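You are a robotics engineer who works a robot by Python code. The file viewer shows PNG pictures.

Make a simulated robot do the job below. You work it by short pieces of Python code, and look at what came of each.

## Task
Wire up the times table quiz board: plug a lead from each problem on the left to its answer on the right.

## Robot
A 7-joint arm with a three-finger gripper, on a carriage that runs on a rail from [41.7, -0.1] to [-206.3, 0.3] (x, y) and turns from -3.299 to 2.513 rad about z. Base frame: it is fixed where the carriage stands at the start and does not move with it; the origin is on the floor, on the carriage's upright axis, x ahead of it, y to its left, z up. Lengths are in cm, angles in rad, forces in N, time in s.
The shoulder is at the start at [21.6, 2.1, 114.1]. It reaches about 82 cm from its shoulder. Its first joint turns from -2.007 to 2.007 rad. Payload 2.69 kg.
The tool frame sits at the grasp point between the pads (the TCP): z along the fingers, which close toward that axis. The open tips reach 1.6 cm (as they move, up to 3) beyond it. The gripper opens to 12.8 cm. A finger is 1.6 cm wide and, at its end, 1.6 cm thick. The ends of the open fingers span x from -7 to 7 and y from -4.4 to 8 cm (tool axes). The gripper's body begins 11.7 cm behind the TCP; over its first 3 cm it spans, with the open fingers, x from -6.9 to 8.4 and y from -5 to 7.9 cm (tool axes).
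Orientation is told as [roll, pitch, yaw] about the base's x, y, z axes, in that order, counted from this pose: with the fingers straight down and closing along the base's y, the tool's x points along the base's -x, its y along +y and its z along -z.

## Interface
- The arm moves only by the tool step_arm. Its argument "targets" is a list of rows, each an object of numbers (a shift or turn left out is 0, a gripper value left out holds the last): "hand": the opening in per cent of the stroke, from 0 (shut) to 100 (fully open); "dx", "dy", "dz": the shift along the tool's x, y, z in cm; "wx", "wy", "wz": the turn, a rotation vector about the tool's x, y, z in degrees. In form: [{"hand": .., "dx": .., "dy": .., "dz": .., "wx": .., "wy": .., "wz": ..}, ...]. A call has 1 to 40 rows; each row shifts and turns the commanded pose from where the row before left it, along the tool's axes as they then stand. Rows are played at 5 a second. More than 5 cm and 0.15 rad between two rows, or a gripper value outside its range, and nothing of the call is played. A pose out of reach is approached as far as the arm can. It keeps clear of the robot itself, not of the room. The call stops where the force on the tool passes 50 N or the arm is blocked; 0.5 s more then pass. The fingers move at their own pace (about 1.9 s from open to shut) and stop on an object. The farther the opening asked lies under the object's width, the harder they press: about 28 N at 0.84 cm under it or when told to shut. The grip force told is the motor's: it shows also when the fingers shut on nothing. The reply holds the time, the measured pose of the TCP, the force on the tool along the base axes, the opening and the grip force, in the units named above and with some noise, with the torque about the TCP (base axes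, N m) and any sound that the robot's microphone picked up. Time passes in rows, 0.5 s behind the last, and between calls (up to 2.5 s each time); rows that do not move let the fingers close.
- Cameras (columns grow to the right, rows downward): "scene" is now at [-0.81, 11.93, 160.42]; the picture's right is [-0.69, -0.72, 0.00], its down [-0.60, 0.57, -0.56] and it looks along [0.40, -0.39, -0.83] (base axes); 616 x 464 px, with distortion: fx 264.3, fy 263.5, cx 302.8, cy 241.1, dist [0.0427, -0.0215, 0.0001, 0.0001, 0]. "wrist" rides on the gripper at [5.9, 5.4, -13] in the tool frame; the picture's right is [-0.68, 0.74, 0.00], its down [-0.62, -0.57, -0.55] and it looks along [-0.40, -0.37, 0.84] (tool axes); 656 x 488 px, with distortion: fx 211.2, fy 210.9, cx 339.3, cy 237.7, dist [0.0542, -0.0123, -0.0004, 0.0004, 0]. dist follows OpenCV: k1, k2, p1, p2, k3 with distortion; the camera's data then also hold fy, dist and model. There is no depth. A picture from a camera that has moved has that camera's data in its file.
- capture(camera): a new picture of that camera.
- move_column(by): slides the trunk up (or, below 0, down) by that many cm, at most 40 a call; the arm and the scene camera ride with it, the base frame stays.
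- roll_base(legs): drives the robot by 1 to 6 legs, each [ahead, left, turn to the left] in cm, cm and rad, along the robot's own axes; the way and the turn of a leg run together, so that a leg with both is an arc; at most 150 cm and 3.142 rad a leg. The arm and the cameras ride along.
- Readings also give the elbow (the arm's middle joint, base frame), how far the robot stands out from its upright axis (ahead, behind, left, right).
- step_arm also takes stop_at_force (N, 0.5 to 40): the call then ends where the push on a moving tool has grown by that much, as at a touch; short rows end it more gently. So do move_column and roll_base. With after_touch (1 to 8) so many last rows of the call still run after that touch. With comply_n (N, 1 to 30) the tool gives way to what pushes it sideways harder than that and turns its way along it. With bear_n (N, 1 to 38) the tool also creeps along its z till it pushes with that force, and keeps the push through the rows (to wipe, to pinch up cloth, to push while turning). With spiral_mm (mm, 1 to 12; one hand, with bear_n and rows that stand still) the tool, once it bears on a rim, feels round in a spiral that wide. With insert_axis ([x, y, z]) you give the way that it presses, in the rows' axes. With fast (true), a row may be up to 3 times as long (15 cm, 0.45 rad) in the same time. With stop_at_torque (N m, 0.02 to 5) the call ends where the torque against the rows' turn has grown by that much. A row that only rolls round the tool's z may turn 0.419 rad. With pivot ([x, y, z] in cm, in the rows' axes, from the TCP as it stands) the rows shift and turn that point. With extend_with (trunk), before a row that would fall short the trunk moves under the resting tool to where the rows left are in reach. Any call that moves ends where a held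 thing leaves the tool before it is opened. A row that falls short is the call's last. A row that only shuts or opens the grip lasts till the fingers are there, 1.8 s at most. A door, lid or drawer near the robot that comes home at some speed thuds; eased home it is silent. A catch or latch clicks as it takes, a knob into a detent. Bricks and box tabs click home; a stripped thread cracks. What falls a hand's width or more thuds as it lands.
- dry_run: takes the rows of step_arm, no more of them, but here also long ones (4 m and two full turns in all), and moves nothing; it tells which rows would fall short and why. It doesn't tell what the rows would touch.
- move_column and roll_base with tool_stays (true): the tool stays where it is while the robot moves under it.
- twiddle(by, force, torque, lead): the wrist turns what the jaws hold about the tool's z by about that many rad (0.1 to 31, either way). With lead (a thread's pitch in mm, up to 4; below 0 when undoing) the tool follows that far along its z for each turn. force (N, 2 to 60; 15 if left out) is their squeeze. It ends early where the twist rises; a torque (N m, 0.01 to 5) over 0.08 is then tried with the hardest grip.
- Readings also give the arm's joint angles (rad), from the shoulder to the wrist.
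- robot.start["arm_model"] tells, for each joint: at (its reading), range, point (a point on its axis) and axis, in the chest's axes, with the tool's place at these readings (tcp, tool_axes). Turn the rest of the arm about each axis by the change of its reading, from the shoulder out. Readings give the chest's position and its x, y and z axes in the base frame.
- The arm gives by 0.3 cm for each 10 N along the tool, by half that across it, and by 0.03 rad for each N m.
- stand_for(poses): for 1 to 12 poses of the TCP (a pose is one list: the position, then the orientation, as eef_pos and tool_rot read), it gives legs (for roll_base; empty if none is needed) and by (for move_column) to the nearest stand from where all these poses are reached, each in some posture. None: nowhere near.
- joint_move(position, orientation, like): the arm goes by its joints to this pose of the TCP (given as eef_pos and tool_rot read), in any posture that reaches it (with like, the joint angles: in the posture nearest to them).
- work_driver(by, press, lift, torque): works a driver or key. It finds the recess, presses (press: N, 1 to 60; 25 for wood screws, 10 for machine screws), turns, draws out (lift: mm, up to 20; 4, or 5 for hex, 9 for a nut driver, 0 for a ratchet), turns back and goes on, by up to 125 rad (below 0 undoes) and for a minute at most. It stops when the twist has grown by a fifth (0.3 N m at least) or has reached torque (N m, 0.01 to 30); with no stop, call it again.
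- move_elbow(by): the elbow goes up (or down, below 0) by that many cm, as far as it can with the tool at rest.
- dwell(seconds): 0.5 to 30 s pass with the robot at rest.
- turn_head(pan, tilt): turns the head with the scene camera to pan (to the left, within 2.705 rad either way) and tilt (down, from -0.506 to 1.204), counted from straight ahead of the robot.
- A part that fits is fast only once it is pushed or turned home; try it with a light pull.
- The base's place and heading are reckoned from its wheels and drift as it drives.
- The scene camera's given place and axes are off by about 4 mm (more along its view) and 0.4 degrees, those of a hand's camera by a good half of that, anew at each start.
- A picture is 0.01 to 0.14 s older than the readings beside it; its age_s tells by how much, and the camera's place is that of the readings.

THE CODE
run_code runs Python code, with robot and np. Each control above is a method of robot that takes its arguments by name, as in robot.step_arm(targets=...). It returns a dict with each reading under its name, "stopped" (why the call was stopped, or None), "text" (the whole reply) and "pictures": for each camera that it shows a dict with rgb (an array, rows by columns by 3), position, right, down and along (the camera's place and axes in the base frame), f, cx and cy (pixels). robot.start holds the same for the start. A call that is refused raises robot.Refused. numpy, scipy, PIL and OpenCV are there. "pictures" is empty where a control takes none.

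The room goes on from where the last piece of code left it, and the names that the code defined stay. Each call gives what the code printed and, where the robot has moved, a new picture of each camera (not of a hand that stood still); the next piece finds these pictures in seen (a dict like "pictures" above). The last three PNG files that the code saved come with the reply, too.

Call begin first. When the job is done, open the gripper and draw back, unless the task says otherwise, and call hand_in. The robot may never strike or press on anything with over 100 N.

Request:
begin()

```text
The code runs in /workdir/runs/start0.
time: 0.0
eef_pos: [58.31, -4.97, 109.16]
tool_rot: [0.0, -0.001, 0.001]
wrist_force: [-0.5, 1.1, 0.6]
moment: [0.02, -0.01, 0.01]
gripper_width: 12.82
finger_force: 0.0
joint angles: [-0.131, 0.323, 0.393, 1.51, -0.424, 1.468, -0.616]
elbow: [35.61, -0.83, 141.06]
trunk travel left (down, up): [-77.8, 21.2]
robot x, y, heading: [0.13, -0.07, 0.001]
stands out: [66.3, 227.3, 23.3, 21.8]
chest position: [0.04, -0.01, 116.02]
chest axes: [[1.0, 0.0, 0.0], [0.0, 1.0, 0.0], [0.0, 0.0, 1.0]]
head pan, tilt: [-0.761, 0.977]
at 0 s; pictures: scene, wrist
```

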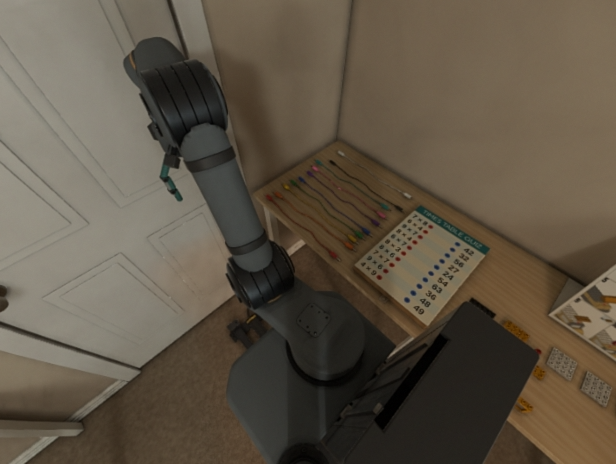

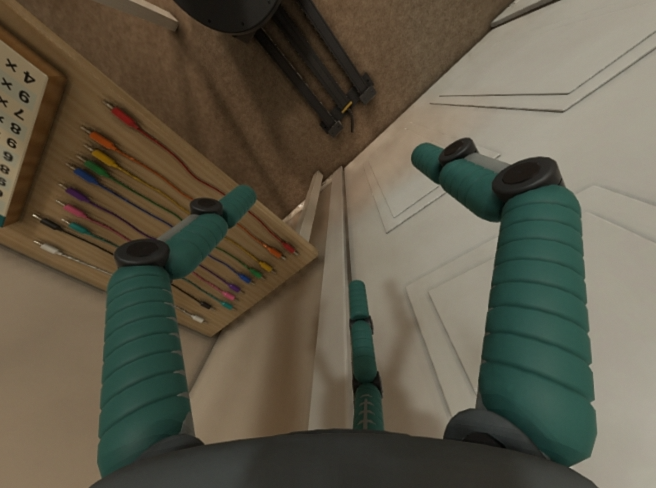

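```python
import cv2, json
from PIL import Image
s=robot.start
for k,v in s.items():
    if k not in('pictures',): print(k, v)
for c,p in s['pictures'].items():
    print(c,{k:v for k,v in p.items() if k!='rgb'})
im=s['pictures']['scene']['rgb']
Image.fromarray(im[120:360,240:520]).resize((1120,960),Image.LANCZOS).save('a.png')
```

```text
stopped None
text time: 0.0
eef_pos: [58.31, -4.97, 109.16]
tool_rot: [0.0, -0.001, 0.001]
wrist_force: [-0.5, 1.1, 0.6]
moment: [0.02, -0.01, 0.01]
gripper_width: 12.82
finger_force: 0.0
joint angles: [-0.131, 0.323, 0.393, 1.51, -0.424, 1.468, -0.616]
elbow: [35.61, -0.83, 141.06]
trunk travel left (down, up): [-77.8, 21.2]
robot x, y, heading: [0.13, -0.07, 0.001]
stands out: [66.3, 227.3, 23.3, 21.8]
chest position: [0.04, -0.01, 116.02]
chest axes: [[1.0, 0.0, 0.0], [0.0, 1.0, 0.0], [0.0, 0.0, 1.0]]
head pan, tilt: [-0.761, 0.977]
time 0.0
eef_pos [58.31, -4.97, 109.16]
tool_rot [0.0, -0.001, 0.001]
wrist_force [-0.5, 1.1, 0.6]
moment [0.02, -0.01, 0.01]
gripper_width 12.82
finger_force 0.0
joint angles [-0.131, 0.323, 0.393, 1.51, -0.424, 1.468, -0.616]
elbow [35.61, -0.83, 141.06]
trunk travel left (down, up) [-77.8, 21.2]
robot x, y, heading [0.13, -0.07, 0.001]
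stands out [66.3, 227.3, 23.3, 21.8]
chest position [0.04, -0.01, 116.02]
chest axes [[1.0, 0.0, 0.0], [0.0, 1.0, 0.0], [0.0, 0.0, 1.0]]
head pan, tilt [-0.761, 0.977]
arm_model {'at': [-0.13177, 0.32358, 0.39357, 1.51006, -0.42412, 1.46852, -0.61593], 'range': [[-1.95477, 1.95477], [-2.35619, 2.35619], [-0.31416, 2.70526], [0.03491, 2.56563], [-2.86234, 2.86234], [-2.86234, 2.86234], [-3.00197, 3.00197]], 'point': [[6.0, 0.0, -10.0], [21.56, 2.06, -2.0], [21.56, 2.06, 0.0], [35.56, -0.66, 25.18], [43.61, -2.22, 26.06], [58.31, -5.07, 20.88], [58.31, -5.07, 13.88]], 'axis': [[0.0, 0.0, -1.0], [0.0, 0.0, -1.0], [0.1907, 0.9817, 0.0], [0.1907, 0.9817, 0.0], [0.9278, -0.1802, -0.3266], [0.5003, 0.7068, -0.5001], [0.0, 0.0, -1.0]], 'slides': [False, False, False, False, False, False, False], 'tcp': [58.31, -5.07, -7.12], 'tool_axes': [[-1.0, 0.0, 0.0], [0.0, 1.0, 0.0], [0.0, 0.0, -1.0]]}
scene {'position': array([ -0.81,  11.93, 160.42]), 'right': array([-0.6898, -0.724 ,  0.    ]), 'down': array([-0.6004,  0.5721, -0.5588]), 'along': array([ 0.4046, -0.3854, -0.8293]), 'f': 264.3, 'cx': 302.8, 'cy': 241.1, 'fy': 263.5, 'dist': array([ 0.0427, -0.0215,  0.0001,  0.0001,  0.    ]), 'model': 'radial', 'age_s': 0.113}
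wrist {'position': array([ 52.44,   0.31, 122.2 ]), 'right': array([6.753e-01, 7.375e-01, 3.000e-04]), 'down': array([ 0.6162, -0.5645,  0.5492]), 'along': array([ 0.4052, -0.3708, -0.8357]), 'f': 211.2, 'cx': 339.3, 'cy': 237.7, 'fy': 210.9, 'dist': array([ 0.0542, -0.0123, -0.0004,  0.0004,  0.    ]), 'model': 'radial', 'age_s': 0.125}
at 0 s; pictures: a.png
```

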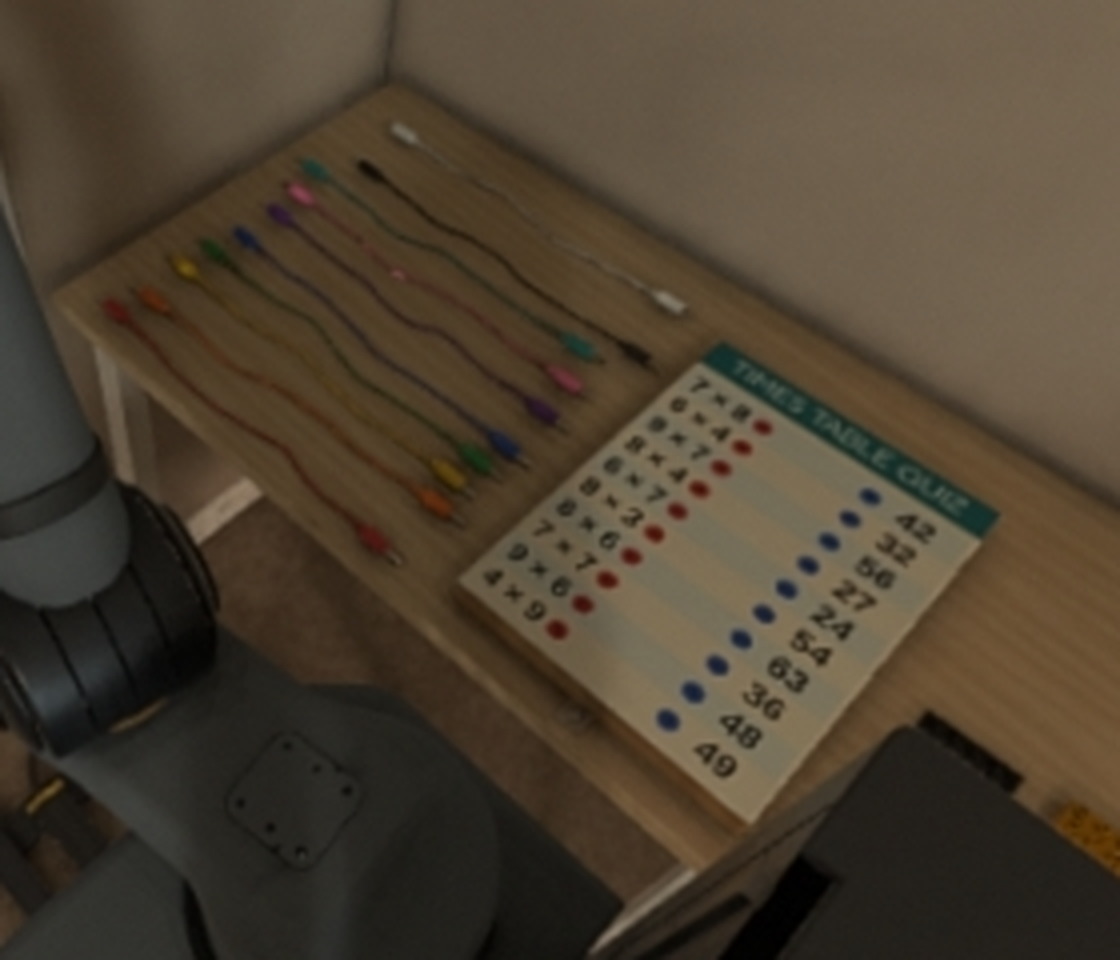

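```python
from scipy.spatial.transform import Rotation as Rot
np.set_printoptions(precision=2,suppress=True,linewidth=150)
R0=np.diag([-1.,1,-1])
def rpy2R(r): return Rot.from_euler('xyz',r).as_matrix()@R0
def R2rpy(R): return Rot.from_matrix(R@R0.T).as_euler('xyz')
def KD(p): return np.array([[p['f'],0,p['cx']],[0,p['fy'],p['cy']],[0,0,1.]]),np.array(p['dist'],float)
def camR(p):
    M=np.array([p['right'],p['down'],p['along']],float).T
    u,_,vt=np.linalg.svd(M); return u@vt
def ray(p,uv):
    K,D=KD(p)
    n=cv2.undistortPointsIter(np.array([[uv]],float),K,D,None,None,(3,50,1e-9))[0,0]
    d=camR(p)@np.array([n[0],n[1],1.]); return np.array(p['position'],float),d/np.linalg.norm(d)
def onz(p,uv,z):
    o,d=ray(p,uv); return o+d*(z-o[2])/d[2]
def proj(p,X):
    K,D=KD(p); X=np.atleast_2d(np.array(X,float))
    Xc=(X-np.array(p['position']))@camR(p)
    return cv2.projectPoints(Xc,np.zeros(3),np.zeros(3),K,D)[0][:,0]
def tri(obs):
    A=np.zeros((3,3));b=np.zeros(3);rs=[]
    for p,uv in obs:
        o,d=ray(p,uv);M=np.eye(3)-np.outer(d,d);A+=M;b+=M@o;rs.append((o,M))
    X=np.linalg.solve(A,b); return X,[round(float(np.linalg.norm(M@(X-o))),2) for o,M in rs]
def crop(p,box,sc,name):
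    im=p['rgb'] if isinstance(p,dict) else p
    x0,y0,x1,y1=box
    Image.fromarray(im[y0:y1,x0:x1]).resize(((x1-x0)*sc,(y1-y0)*sc),Image.BICUBIC).save(name)
S0=s['pictures']['scene'];W0=s['pictures']['wrist']
print(tri([(S0,(240+375/4,120+540/4)),(W0,(123,116))]))
print(tri([(S0,(240+115/4,120+312/4)),(W0,(289,248))]))
print(tri([(S0,(240+668/4,120+300/4)),(W0,(50,249))]))
print(tri([(S0,(240+402/4,120+132/4)),(W0,(197,318))]))
print(tri([(S0,(240+52/4,120+297/4)),(W0,(319,255))]))
print(tri([(S0,(240+460/4,120+580/4)),(W0,(49,77))]))
```

```text
(array([ 28.1 , -31.64,  75.53]), [0.07, 0.07])
(array([ 68.69, -33.55,  73.96]), [0.28, 0.28])
(array([ 27.05, -77.45,  75.61]), [0.3, 0.3])
(array([ 66.32, -77.93,  75.5 ]), [0.26, 0.26])
(array([ 77.63, -31.09,  71.12]), [0.11, 0.11])
(array([ 19.37, -32.97,  77.67]), [0.09, 0.09])
at 0 s; pictures: none, as the robot has not moved
```

```python
ims=[]
for pan,tilt in [(0,0.7),(1.3,0.7),(2.6,0.7),(-1.6,0.8)]:
    r=robot.turn_head(pan=pan,tilt=tilt)
    p=robot.capture(camera='scene')['pictures']['scene']; ims.append(p['rgb']); print(p['position'])
Image.fromarray(np.vstack([np.hstack(ims[:2]),np.hstack(ims[2:])])).save('a.png')
print(r['text'])
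```

```text
[  2.59  16.87 162.62]
[ -3.69  25.15 162.62]
[-13.36  21.3  162.62]
[ -6.22   8.73 161.79]
time: 9.1
eef_pos: [58.31, -4.97, 109.16]
tool_rot: [0.0, -0.001, 0.001]
wrist_force: [-0.2, 0.1, -0.5]
moment: [0.0, 0.0, 0.01]
gripper_width: 12.82
finger_force: 0.0
joint angles: [-0.131, 0.323, 0.393, 1.51, -0.424, 1.468, -0.616]
elbow: [35.61, -0.83, 141.06]
trunk travel left (down, up): [-77.8, 21.2]
robot x, y, heading: [0.13, -0.07, 0.001]
stands out: [66.3, 227.3, 21.9, 21.9]
chest position: [0.04, -0.01, 116.02]
chest axes: [[1.0, 0.0, 0.0], [0.0, 1.0, 0.0], [0.0, 0.0, 1.0]]
head pan, tilt: [-1.599, 0.799]
at 9 s; pictures: scene, wrist, a.png
```

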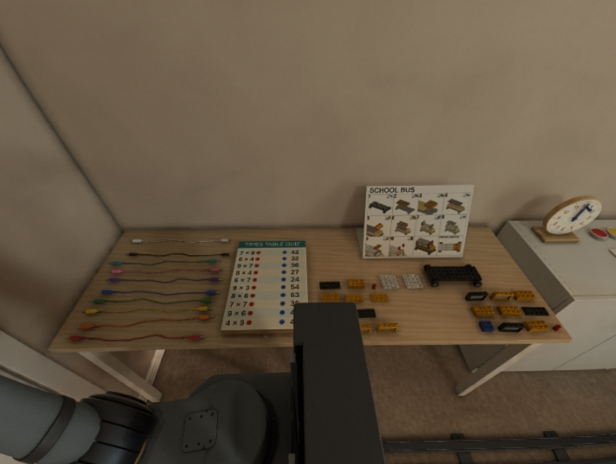

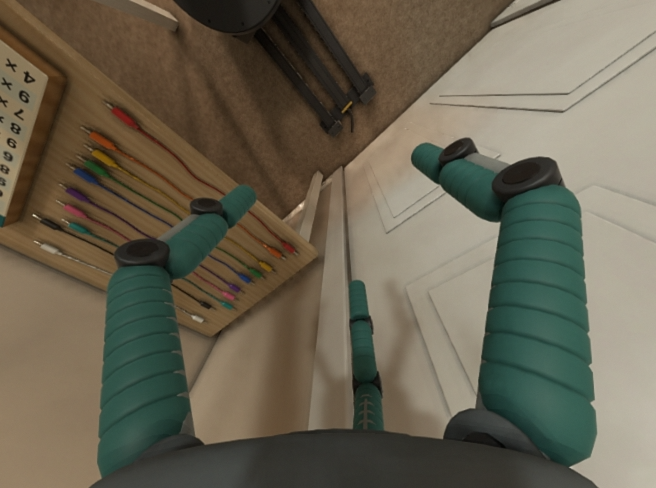

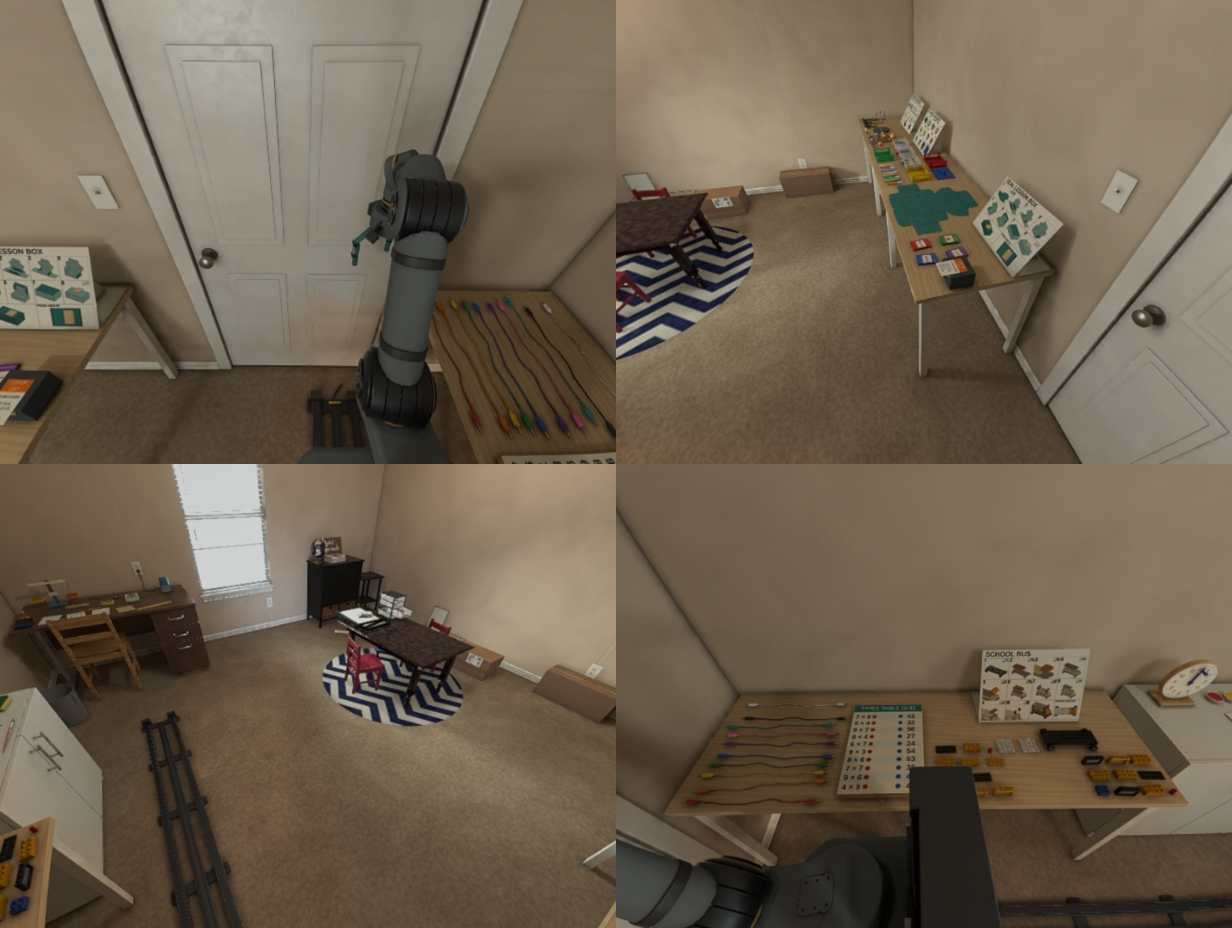

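```python
st={'r':r,'hand':100}
def upd(r):
    st['r']=r; return r
def cur():
    r=st['r']; return np.array(r['eef_pos'],float),rpy2R(r['tool_rot'])
def brief(r=None):
    r=r or st['r']
    print('t',r['time'],'pos',r['eef_pos'],'rot',r['tool_rot'],'F',r['wrist_force'],'M',r['moment'],'w',r['gripper_width'],r['finger_force'],'stop',r['stopped'])
def hand(h,n=1):
    st['hand']=h
    return upd(robot.step_arm(targets=[{'hand':h}]*n))
def cap(c='wrist'): return robot.capture(camera=c)['pictures'][c]
ims=[];FP={}
for h in [50,30,20,10,0]:
    r=hand(h); brief(); p=cap(); FP[h]=p; ims.append(p['rgb'])
print(r['text']); print(r.keys(), r['pictures'].keys())
Image.fromarray(np.vstack([np.hstack(ims[:2]),np.hstack(ims[3:5])])).save('a.png')
```

```text
t 10.2 pos [58.31, -4.97, 109.16] rot [0.0, -0.001, 0.001] F [0.3, 0.4, -0.5] M [0.02, 0.0, 0.0] w 6.4 0.0 stop None
t 11.1 pos [58.31, -4.97, 109.16] rot [0.0, -0.001, 0.001] F [-0.8, 0.3, -0.1] M [0.0, -0.02, -0.01] w 3.79 0.0 stop None
t 11.7 pos [58.31, -4.97, 109.16] rot [0.0, -0.001, 0.001] F [-0.9, 0.3, -0.1] M [0.0, -0.02, 0.02] w 2.51 0.4 stop None
t 12.2 pos [58.31, -4.97, 109.16] rot [0.0, -0.001, 0.001] F [1.0, -0.3, 0.0] M [-0.02, -0.02, 0.0] w 1.3 0.0 stop None
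t 12.8 pos [58.31, -4.97, 109.16] rot [0.0, -0.001, 0.001] F [0.7, 0.2, 0.6] M [-0.02, 0.03, 0.01] w 0.28 16.2 stop None
time: 12.8
eef_pos: [58.31, -4.97, 109.16]
tool_rot: [0.0, -0.001, 0.001]
wrist_force: [0.7, 0.2, 0.6]
mean force: [-0.18, 0.27, -0.52]
moment: [-0.02, 0.03, 0.01]
gripper_width: 0.28
finger_force: 16.2
joint angles: [-0.131, 0.323, 0.393, 1.51, -0.424, 1.468, -0.616]
elbow: [35.61, -0.83, 141.06]
joints allow a turn about the tool's z of: [3.84, -2.618]
trunk travel left (down, up): [-77.8, 21.2]
robot x, y, heading: [0.13, -0.07, 0.001]
stands out: [65.3, 227.3, 21.9, 21.9]
chest position: [0.04, -0.01, 116.02]
chest axes: [[1.0, 0.0, 0.0], [0.0, 1.0, 0.0], [0.0, 0.0, 1.0]]
head pan, tilt: [-1.599, 0.799]
dict_keys(['stopped', 'text', 'time', 'eef_pos', 'tool_rot', 'wrist_force', 'mean force', 'moment', 'gripper_width', 'finger_force', 'joint angles', 'elbow', "joints allow a turn about the tool's z of", 'trunk travel left (down, up)', 'robot x, y, heading', 'stands out', 'chest position', 'chest axes', 'head pan, tilt', 'pictures']) dict_keys([])
at 13 s; pictures: scene, wrist, a.png
```

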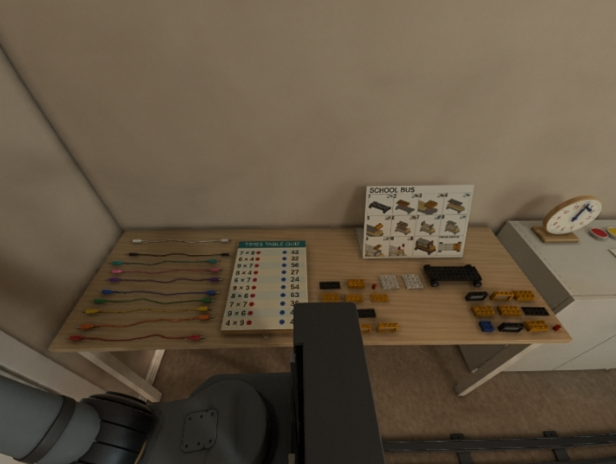

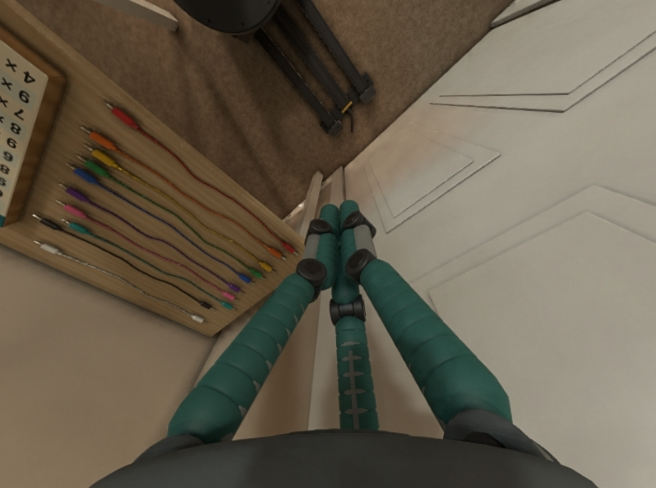

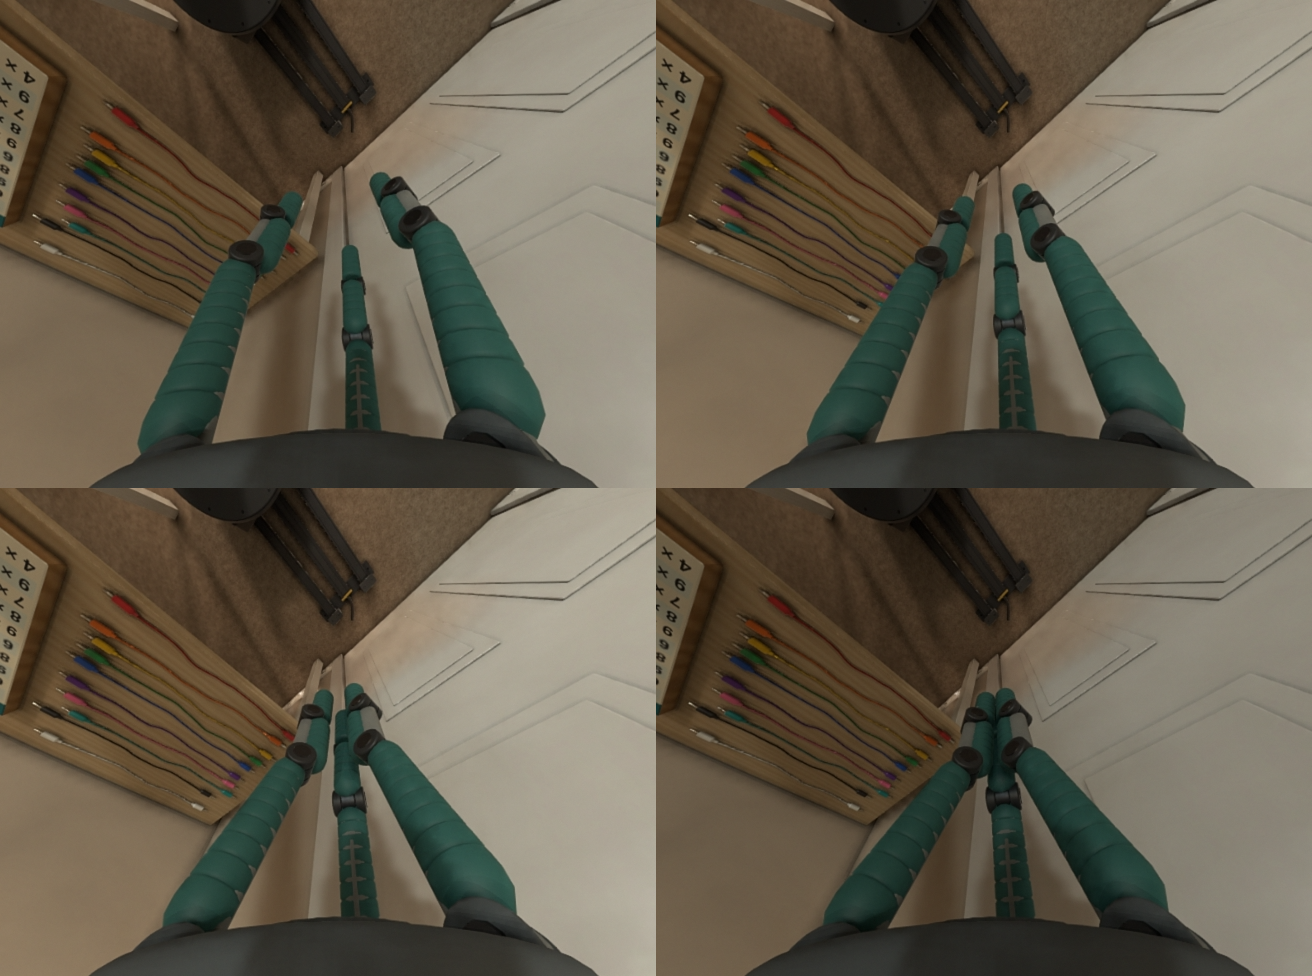

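```python
def rows_to(P,R,p0=None,Rc=None,step=4.0,ang=0.12,n=None):
    if p0 is None: p0,Rc=cur()
    P=np.array(P,float)
    rv=Rot.from_matrix(Rc.T@R).as_rotvec()
    if n is None: n=max(1,int(np.ceil(np.linalg.norm(P-p0)/step)),int(np.ceil(np.linalg.norm(rv)/ang)))
    rows=[];Ri=Rc.copy();dR=Rot.from_rotvec(rv/n).as_matrix()
    for i in range(n):
        d=Ri.T@((P-p0)/n);w=np.degrees(rv/n)
        rows.append(dict(dx=float(d[0]),dy=float(d[1]),dz=float(d[2]),wx=float(w[0]),wy=float(w[1]),wz=float(w[2])))
        Ri=Ri@dR
    return rows
def go(P,R=None,step=4.0,ang=0.12,quiet=False,**kw):
    if R is None: R=cur()[1]
    rows=rows_to(P,R,step=step,ang=ang)
    for i in range(0,len(rows),40):
        r=upd(robot.step_arm(targets=rows[i:i+40],**kw))
        if r['stopped']: break
    p,Rm=cur()
    e=np.linalg.norm(p-np.array(P));ea=np.linalg.norm(Rot.from_matrix(Rm.T@R).as_rotvec())
    if not quiet or r['stopped'] or e>0.4: brief(); print('   err',round(e,2),round(ea,3),'q',r['joint angles'])
    return r
hand(100)
r=upd(robot.roll_base(legs=[[0,0,-np.pi/2]])); print(r['text'])
r=upd(robot.roll_base(legs=[[0,15,0]])); print(r['text'])
upd(robot.turn_head(pan=0,tilt=1.0))
```

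```text
time: 18.9
eef_pos: [-4.46, -58.38, 109.02]
tool_rot: [0.002, 0.001, -1.558]
wrist_force: [-1.0, -0.2, 0.3]
moment: [0.01, -0.02, 0.01]
gripper_width: 12.78
finger_force: 0.1
joint angles: [-0.131, 0.325, 0.393, 1.51, -0.422, 1.47, -0.618]
elbow: [-0.5, -35.8, 141.49]
trunk travel left (down, up): [-77.8, 21.2]
robot x, y, heading: [0.08, -0.21, -1.561]
stands out: [66.3, 21.8, 62.9, 227.4]
chest position: [0.01, -0.02, 116.02]
chest axes: [[0.0119, -0.9999, -0.0001], [0.9999, 0.0119, 0.0003], [-0.0003, -0.0001, 1.0]]
head pan, tilt: [-1.599, 0.799]
time: 20.6
eef_pos: [10.56, -58.4, 109.07]
tool_rot: [0.0, 0.001, -1.556]
wrist_force: [0.7, -0.3, 1.1]
moment: [0.01, 0.02, 0.03]
gripper_width: 12.78
finger_force: 0.1
joint angles: [-0.133, 0.323, 0.394, 1.51, -0.424, 1.47, -0.616]
elbow: [14.94, -35.63, 141.27]
trunk travel left (down, up): [-77.8, 21.2]
robot x, y, heading: [14.38, -0.15, -1.556]
stands out: [66.3, 21.8, 48.0, 242.3]
chest position: [14.91, 0.06, 116.08]
chest axes: [[0.0133, -0.9999, 0.0002], [0.9999, 0.0133, -0.0005], [0.0005, 0.0002, 1.0]]
head pan, tilt: [-1.599, 0.799]
at 23 s; pictures: scene, wrist
```

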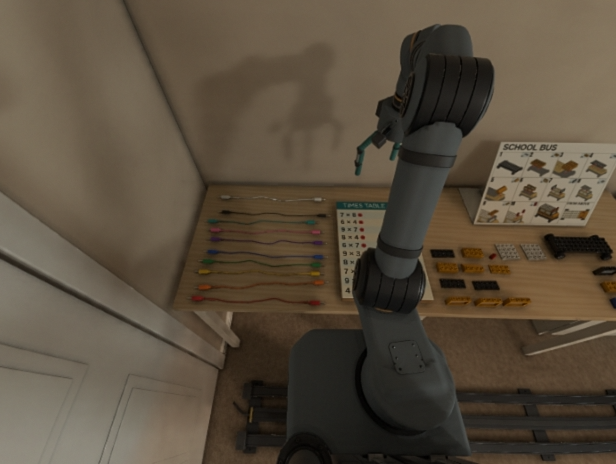

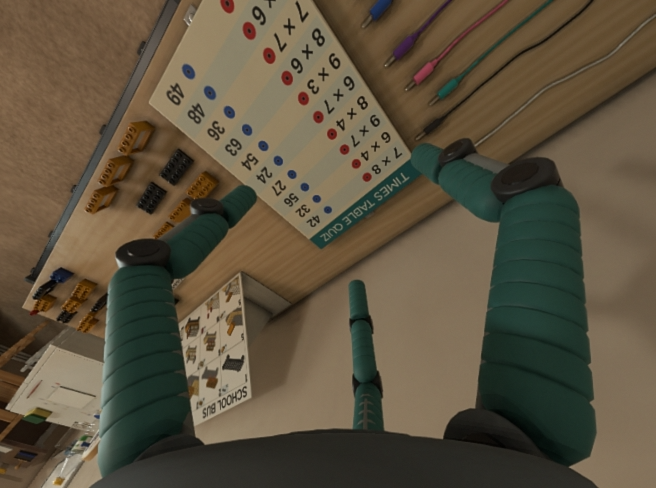

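```python
Rv=rpy2R([0,0,-np.pi/2])
go([24,-52,92],Rv); A1=cap()
go([25,-52,82.5],Rv); A2=cap()
crop(A2,(200,0,520,240),3,'a.png')
Image.fromarray(A1['rgb']).save('b.png')
```

```text
t 24.3 pos [24.16, -51.92, 91.82] rot [0.001, 0.002, -1.567] F [0.2, 0.2, 0.0] M [-0.02, 0.0, -0.03] w 12.78 0.1 stop None
   err 0.25 0.004 q [-0.48, 0.438, 0.553, 2.094, -0.152, 0.576, -0.093]
t 25.5 pos [24.83, -52.07, 82.74] rot [-0.003, -0.002, -1.576] F [-0.2, -0.3, -0.3] M [-0.02, 0.01, -0.01] w 12.78 0.0 stop None
   err 0.3 0.006 q [-0.515, 0.463, 0.845, 2.065, -0.077, 0.267, 0.014]
at 26 s; pictures: scene, wrist, a.png, b.png
```

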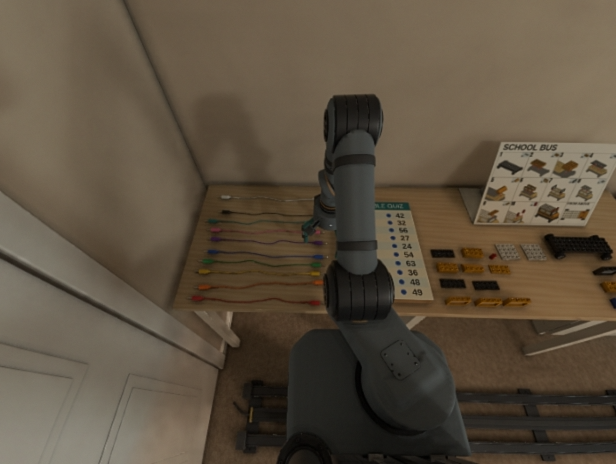

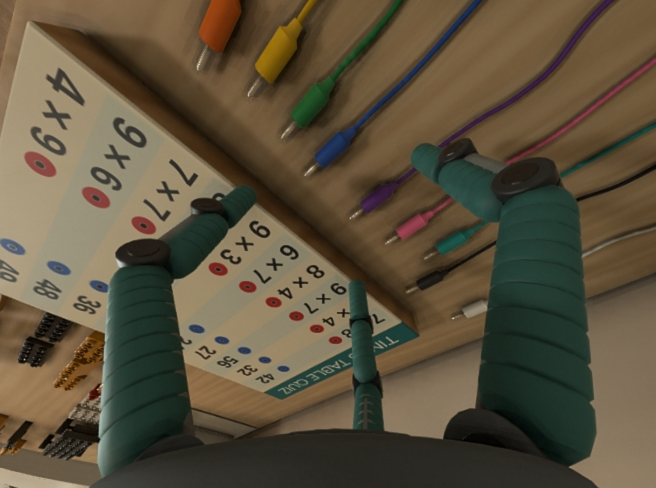

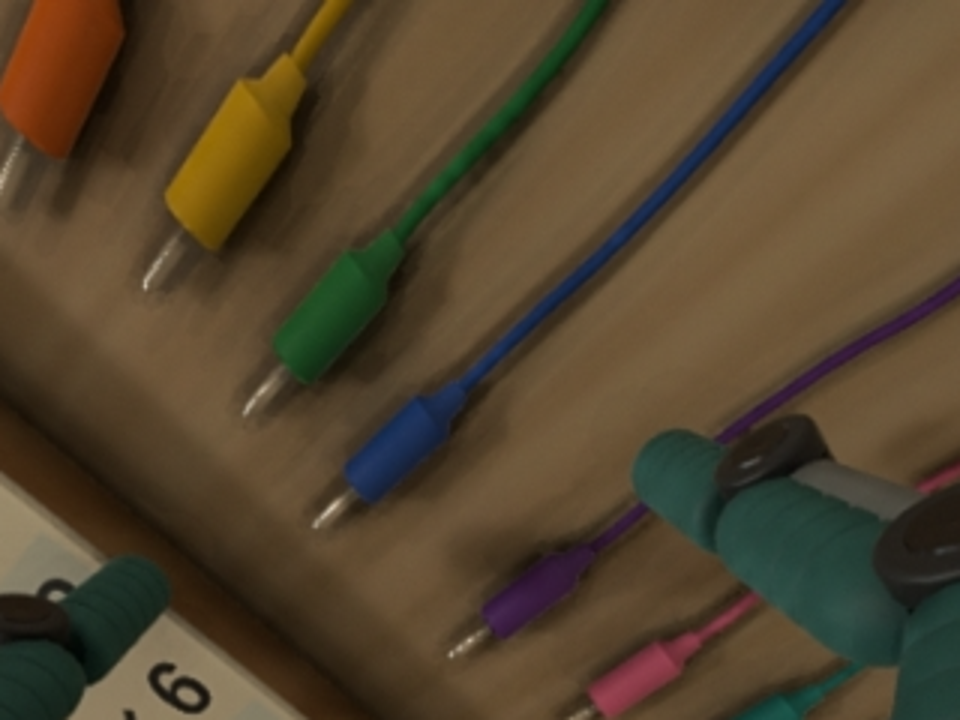

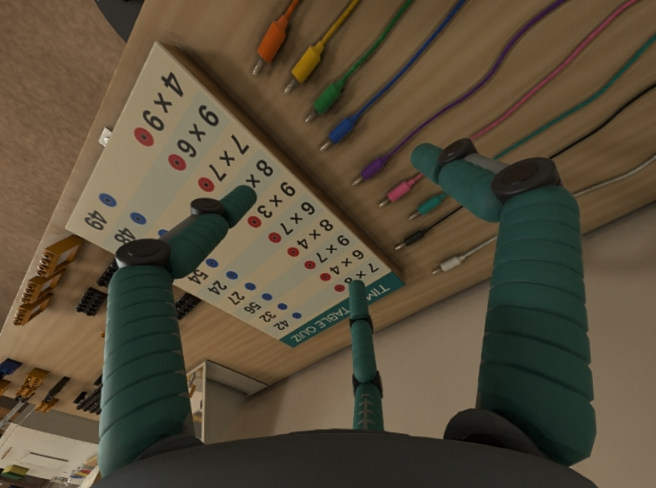

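```python
def ortho(p,z,x0,x1,y0,y1,res=30,grid=1,name=None):
    # picture: right = -x, up = -y (as the robot sees the table)
    xs=np.arange(x1,x0,-1/res);ys=np.arange(y0,y1,1/res)
    X,Y=np.meshgrid(xs,ys);P=np.stack([X,Y,np.full_like(X,z)],-1).reshape(-1,3)
    Xc=(P-np.array(p['position']))@camR(p);K,D=KD(p)
    a=Xc[:,0]/Xc[:,2];b=Xc[:,1]/Xc[:,2];r2=a*a+b*b
    f=1+D[0]*r2+D[1]*r2*r2
    u=K[0,0]*(a*f+2*D[2]*a*b+D[3]*(r2+2*a*a))+K[0,2];v=K[1,1]*(b*f+D[2]*(r2+2*b*b)+2*D[3]*a*b)+K[1,2]
    bad=(Xc[:,2]<0.1)|(r2>4.2);u[bad]=-10;v[bad]=-10
    im=cv2.remap(p['rgb'],u.reshape(X.shape).astype('f4'),v.reshape(X.shape).astype('f4'),cv2.INTER_CUBIC)
    im=np.ascontiguousarray(im)
    if grid:
        ov=im.copy()
        for x in np.arange(np.ceil(x0/grid)*grid,x1,grid):
            c=int(round((x1-x)*res));cv2.line(ov,(c,0),(c,im.shape[0]),(255,255,255),1)
        for y in np.arange(np.ceil(y0/grid)*grid,y1,grid):
            c=int(round((y-y0)*res));cv2.line(ov,(0,c),(im.shape[1],c),(255,255,255),1)
        im=cv2.addWeighted(im,0.85,ov,0.15,0)
        for x in np.arange(np.ceil(x0/grid)*grid,x1,grid):
            cv2.putText(im,'%g'%x,(int((x1-x)*res)-8,12),0,0.38,(255,255,0),1)
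        for y in np.arange(np.ceil(y0/grid)*grid,y1,grid):
            cv2.putText(im,'%g'%y,(0,int((y-y0)*res)+4),0,0.38,(255,255,0),1)
    if name: Image.fromarray(im).save(name)
    return im
r=upd(robot.dwell(seconds=0.5));brief(); A3=cap(); print(A2['position'],A3['position'])
print(tri([(A1,(254,74)),(A3,(197,69))]),tri([(A1,(321,150)),(A3,(305,176))]),tri([(A1,(143,137)),(A3,(40,164))]),tri([(A1,(276,237)),(A3,(247,287))]))
a=ortho(A3,75.4,22,36,-58,-36,res=40);b=ortho(A1,75.4,22,36,-58,-36,res=40)
Image.fromarray(np.hstack([a,b])).save('a.png')
```

```text
t 26.0 pos [24.84, -52.11, 82.7] rot [-0.003, -0.002, -1.576] F [-0.9, -0.9, -0.3] M [0.02, -0.01, 0.02] w 12.78 0.0 stop None
[ 30.55 -46.24  95.86] [ 30.57 -46.28  95.82]
(array([ 24.08, -38.43,  76.19]), [0.06, 0.06]) (array([ 23.96, -48.55,  75.81]), [0.06, 0.06]) (array([ 10.64, -34.2 ,  78.51]), [0.02, 0.02]) (array([ 11.49, -52.11,  79.42]), [0.01, 0.01])
at 26 s; pictures: scene, wrist, a.png
```

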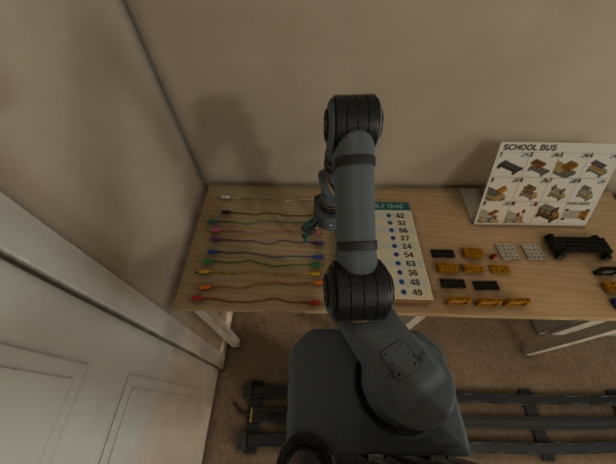

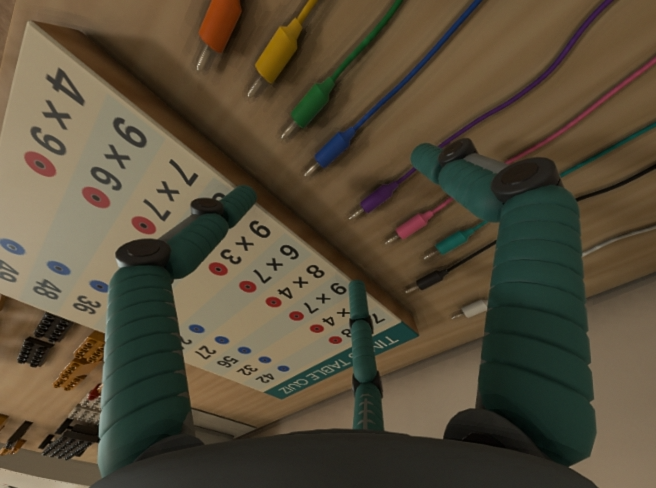

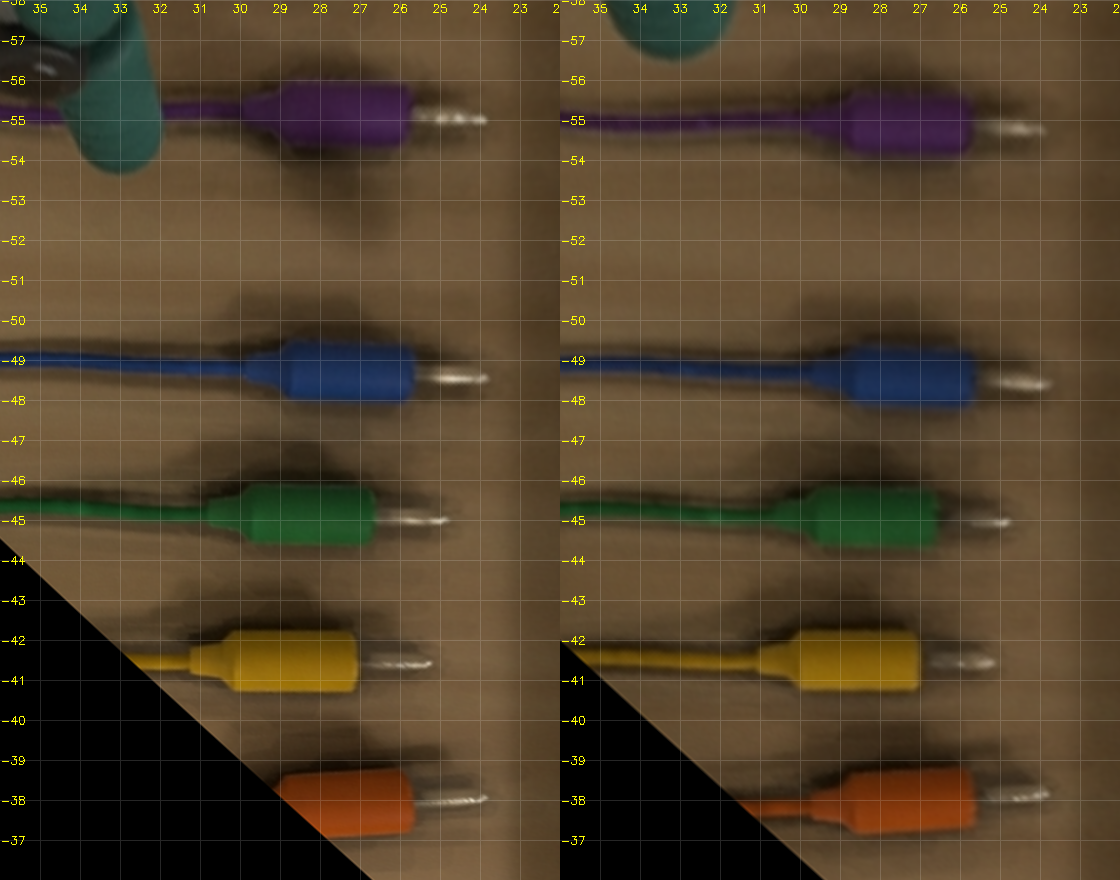

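```python
AM=s['arm_model'];q0=np.array(AM['at']);JP=np.array(AM['point'],float);JA=np.array(AM['axis'],float);JA/=np.linalg.norm(JA,axis=1)[:,None];JR=np.array(AM['range'])
def rotm(a,t):
    K=np.array([[0,-a[2],a[1]],[a[2],0,-a[0]],[-a[1],a[0],0]]);return np.eye(3)+np.sin(t)*K+(1-np.cos(t))*K@K
def fk(q,chest=None,full=False):
    if chest is None: Rm=np.array(st['r']['chest axes']).T;t=np.array(st['r']['chest position'],float)
    else: Rm=rotm([0,0,1],chest[3]);t=np.array(chest[:3],float)
    pts=[];axs=[]
    for i in range(7):
        pts.append(Rm@JP[i]+t);axs.append(Rm@JA[i])
        Ri=rotm(JA[i],q[i]-q0[i]);t=t+Rm@(JP[i]-Ri@JP[i]);Rm=Rm@Ri
    P=Rm@np.array(AM['tcp'])+t;R=Rm@np.array(AM['tool_axes']).T
    return (P,R,np.array(pts),np.array(axs)) if full else (P,R)
P,R=fk(st['r']['joint angles']);print(P,R2rpy(R),cur()[0])
CAL=[]
def snap():
    r=upd(robot.dwell(seconds=0.6));p=cap();p['P'],p['R']=cur();p['w']=r['gripper_width'];return p
CAL.append(snap())
go([20,-52,92],Rv,quiet=True)
for P,rpy in [([8,-50,92],[0,0,-np.pi/2]),([3,-62,88],[0,0,-np.pi/2]),([0,-50,88],[0,0,-np.pi/2-0.9]),([8,-55,90],[0,0,-np.pi/2+0.9]),([8,-55,90],[0,0,-np.pi/2+1.9])]:
    go(P,rpy2R(rpy));CAL.append(snap())
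ims=[p['rgb'] for p in CAL]
Image.fromarray(np.vstack([np.hstack(ims[:3]),np.hstack(ims[3:6])])).save('a.png')
```

```text
[ 24.96 -52.08  82.6 ] [-0.   -0.   -1.58] [ 24.84 -52.11  82.7 ]
t 28.9 pos [8.05, -49.97, 91.93] rot [0.005, -0.002, -1.574] F [-0.5, 0.9, 0.2] M [-0.02, -0.01, 0.01] w 12.78 0.0 stop None
   err 0.09 0.006 q [-0.166, 0.513, 0.506, 2.196, -0.119, 0.508, -0.468]
t 30.7 pos [3.05, -61.98, 87.9] rot [0.004, 0.008, -1.566] F [0.0, 0.2, 0.0] M [0.02, 0.01, 0.01] w 12.78 0.1 stop None
   err 0.11 0.01 q [-0.014, 0.326, 0.894, 1.543, -0.216, 0.831, -0.52]
t 33.3 pos [-0.04, -49.92, 88.07] rot [-0.001, 0.003, -2.476] F [-0.5, 0.3, 0.3] M [0.03, 0.02, -0.04] w 12.78 0.1 stop None
   err 0.11 0.006 q [-0.202, 0.787, 0.702, 2.011, -0.129, 0.503, 0.209]
t 37.6 pos [7.92, -55.03, 90.06] rot [-0.006, 0.007, -0.669] F [0.2, 0.0, 0.2] M [0.02, 0.02, -0.03] w 12.78 0.0 stop None
   err 0.1 0.009 q [-0.073, 0.323, 0.654, 1.991, -0.164, 0.574, -1.269]
t 40.4 pos [8.07, -55.1, 89.97] rot [-0.003, -0.002, 0.329] F [-0.4, 0.0, -0.1] M [0.0, -0.03, -0.02] w 12.78 0.0 stop None
   err 0.13 0.004 q [0.089, 0.096, 0.644, 2.018, -0.134, 0.553, -2.22]
at 41 s; pictures: scene, wrist, a.png
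```

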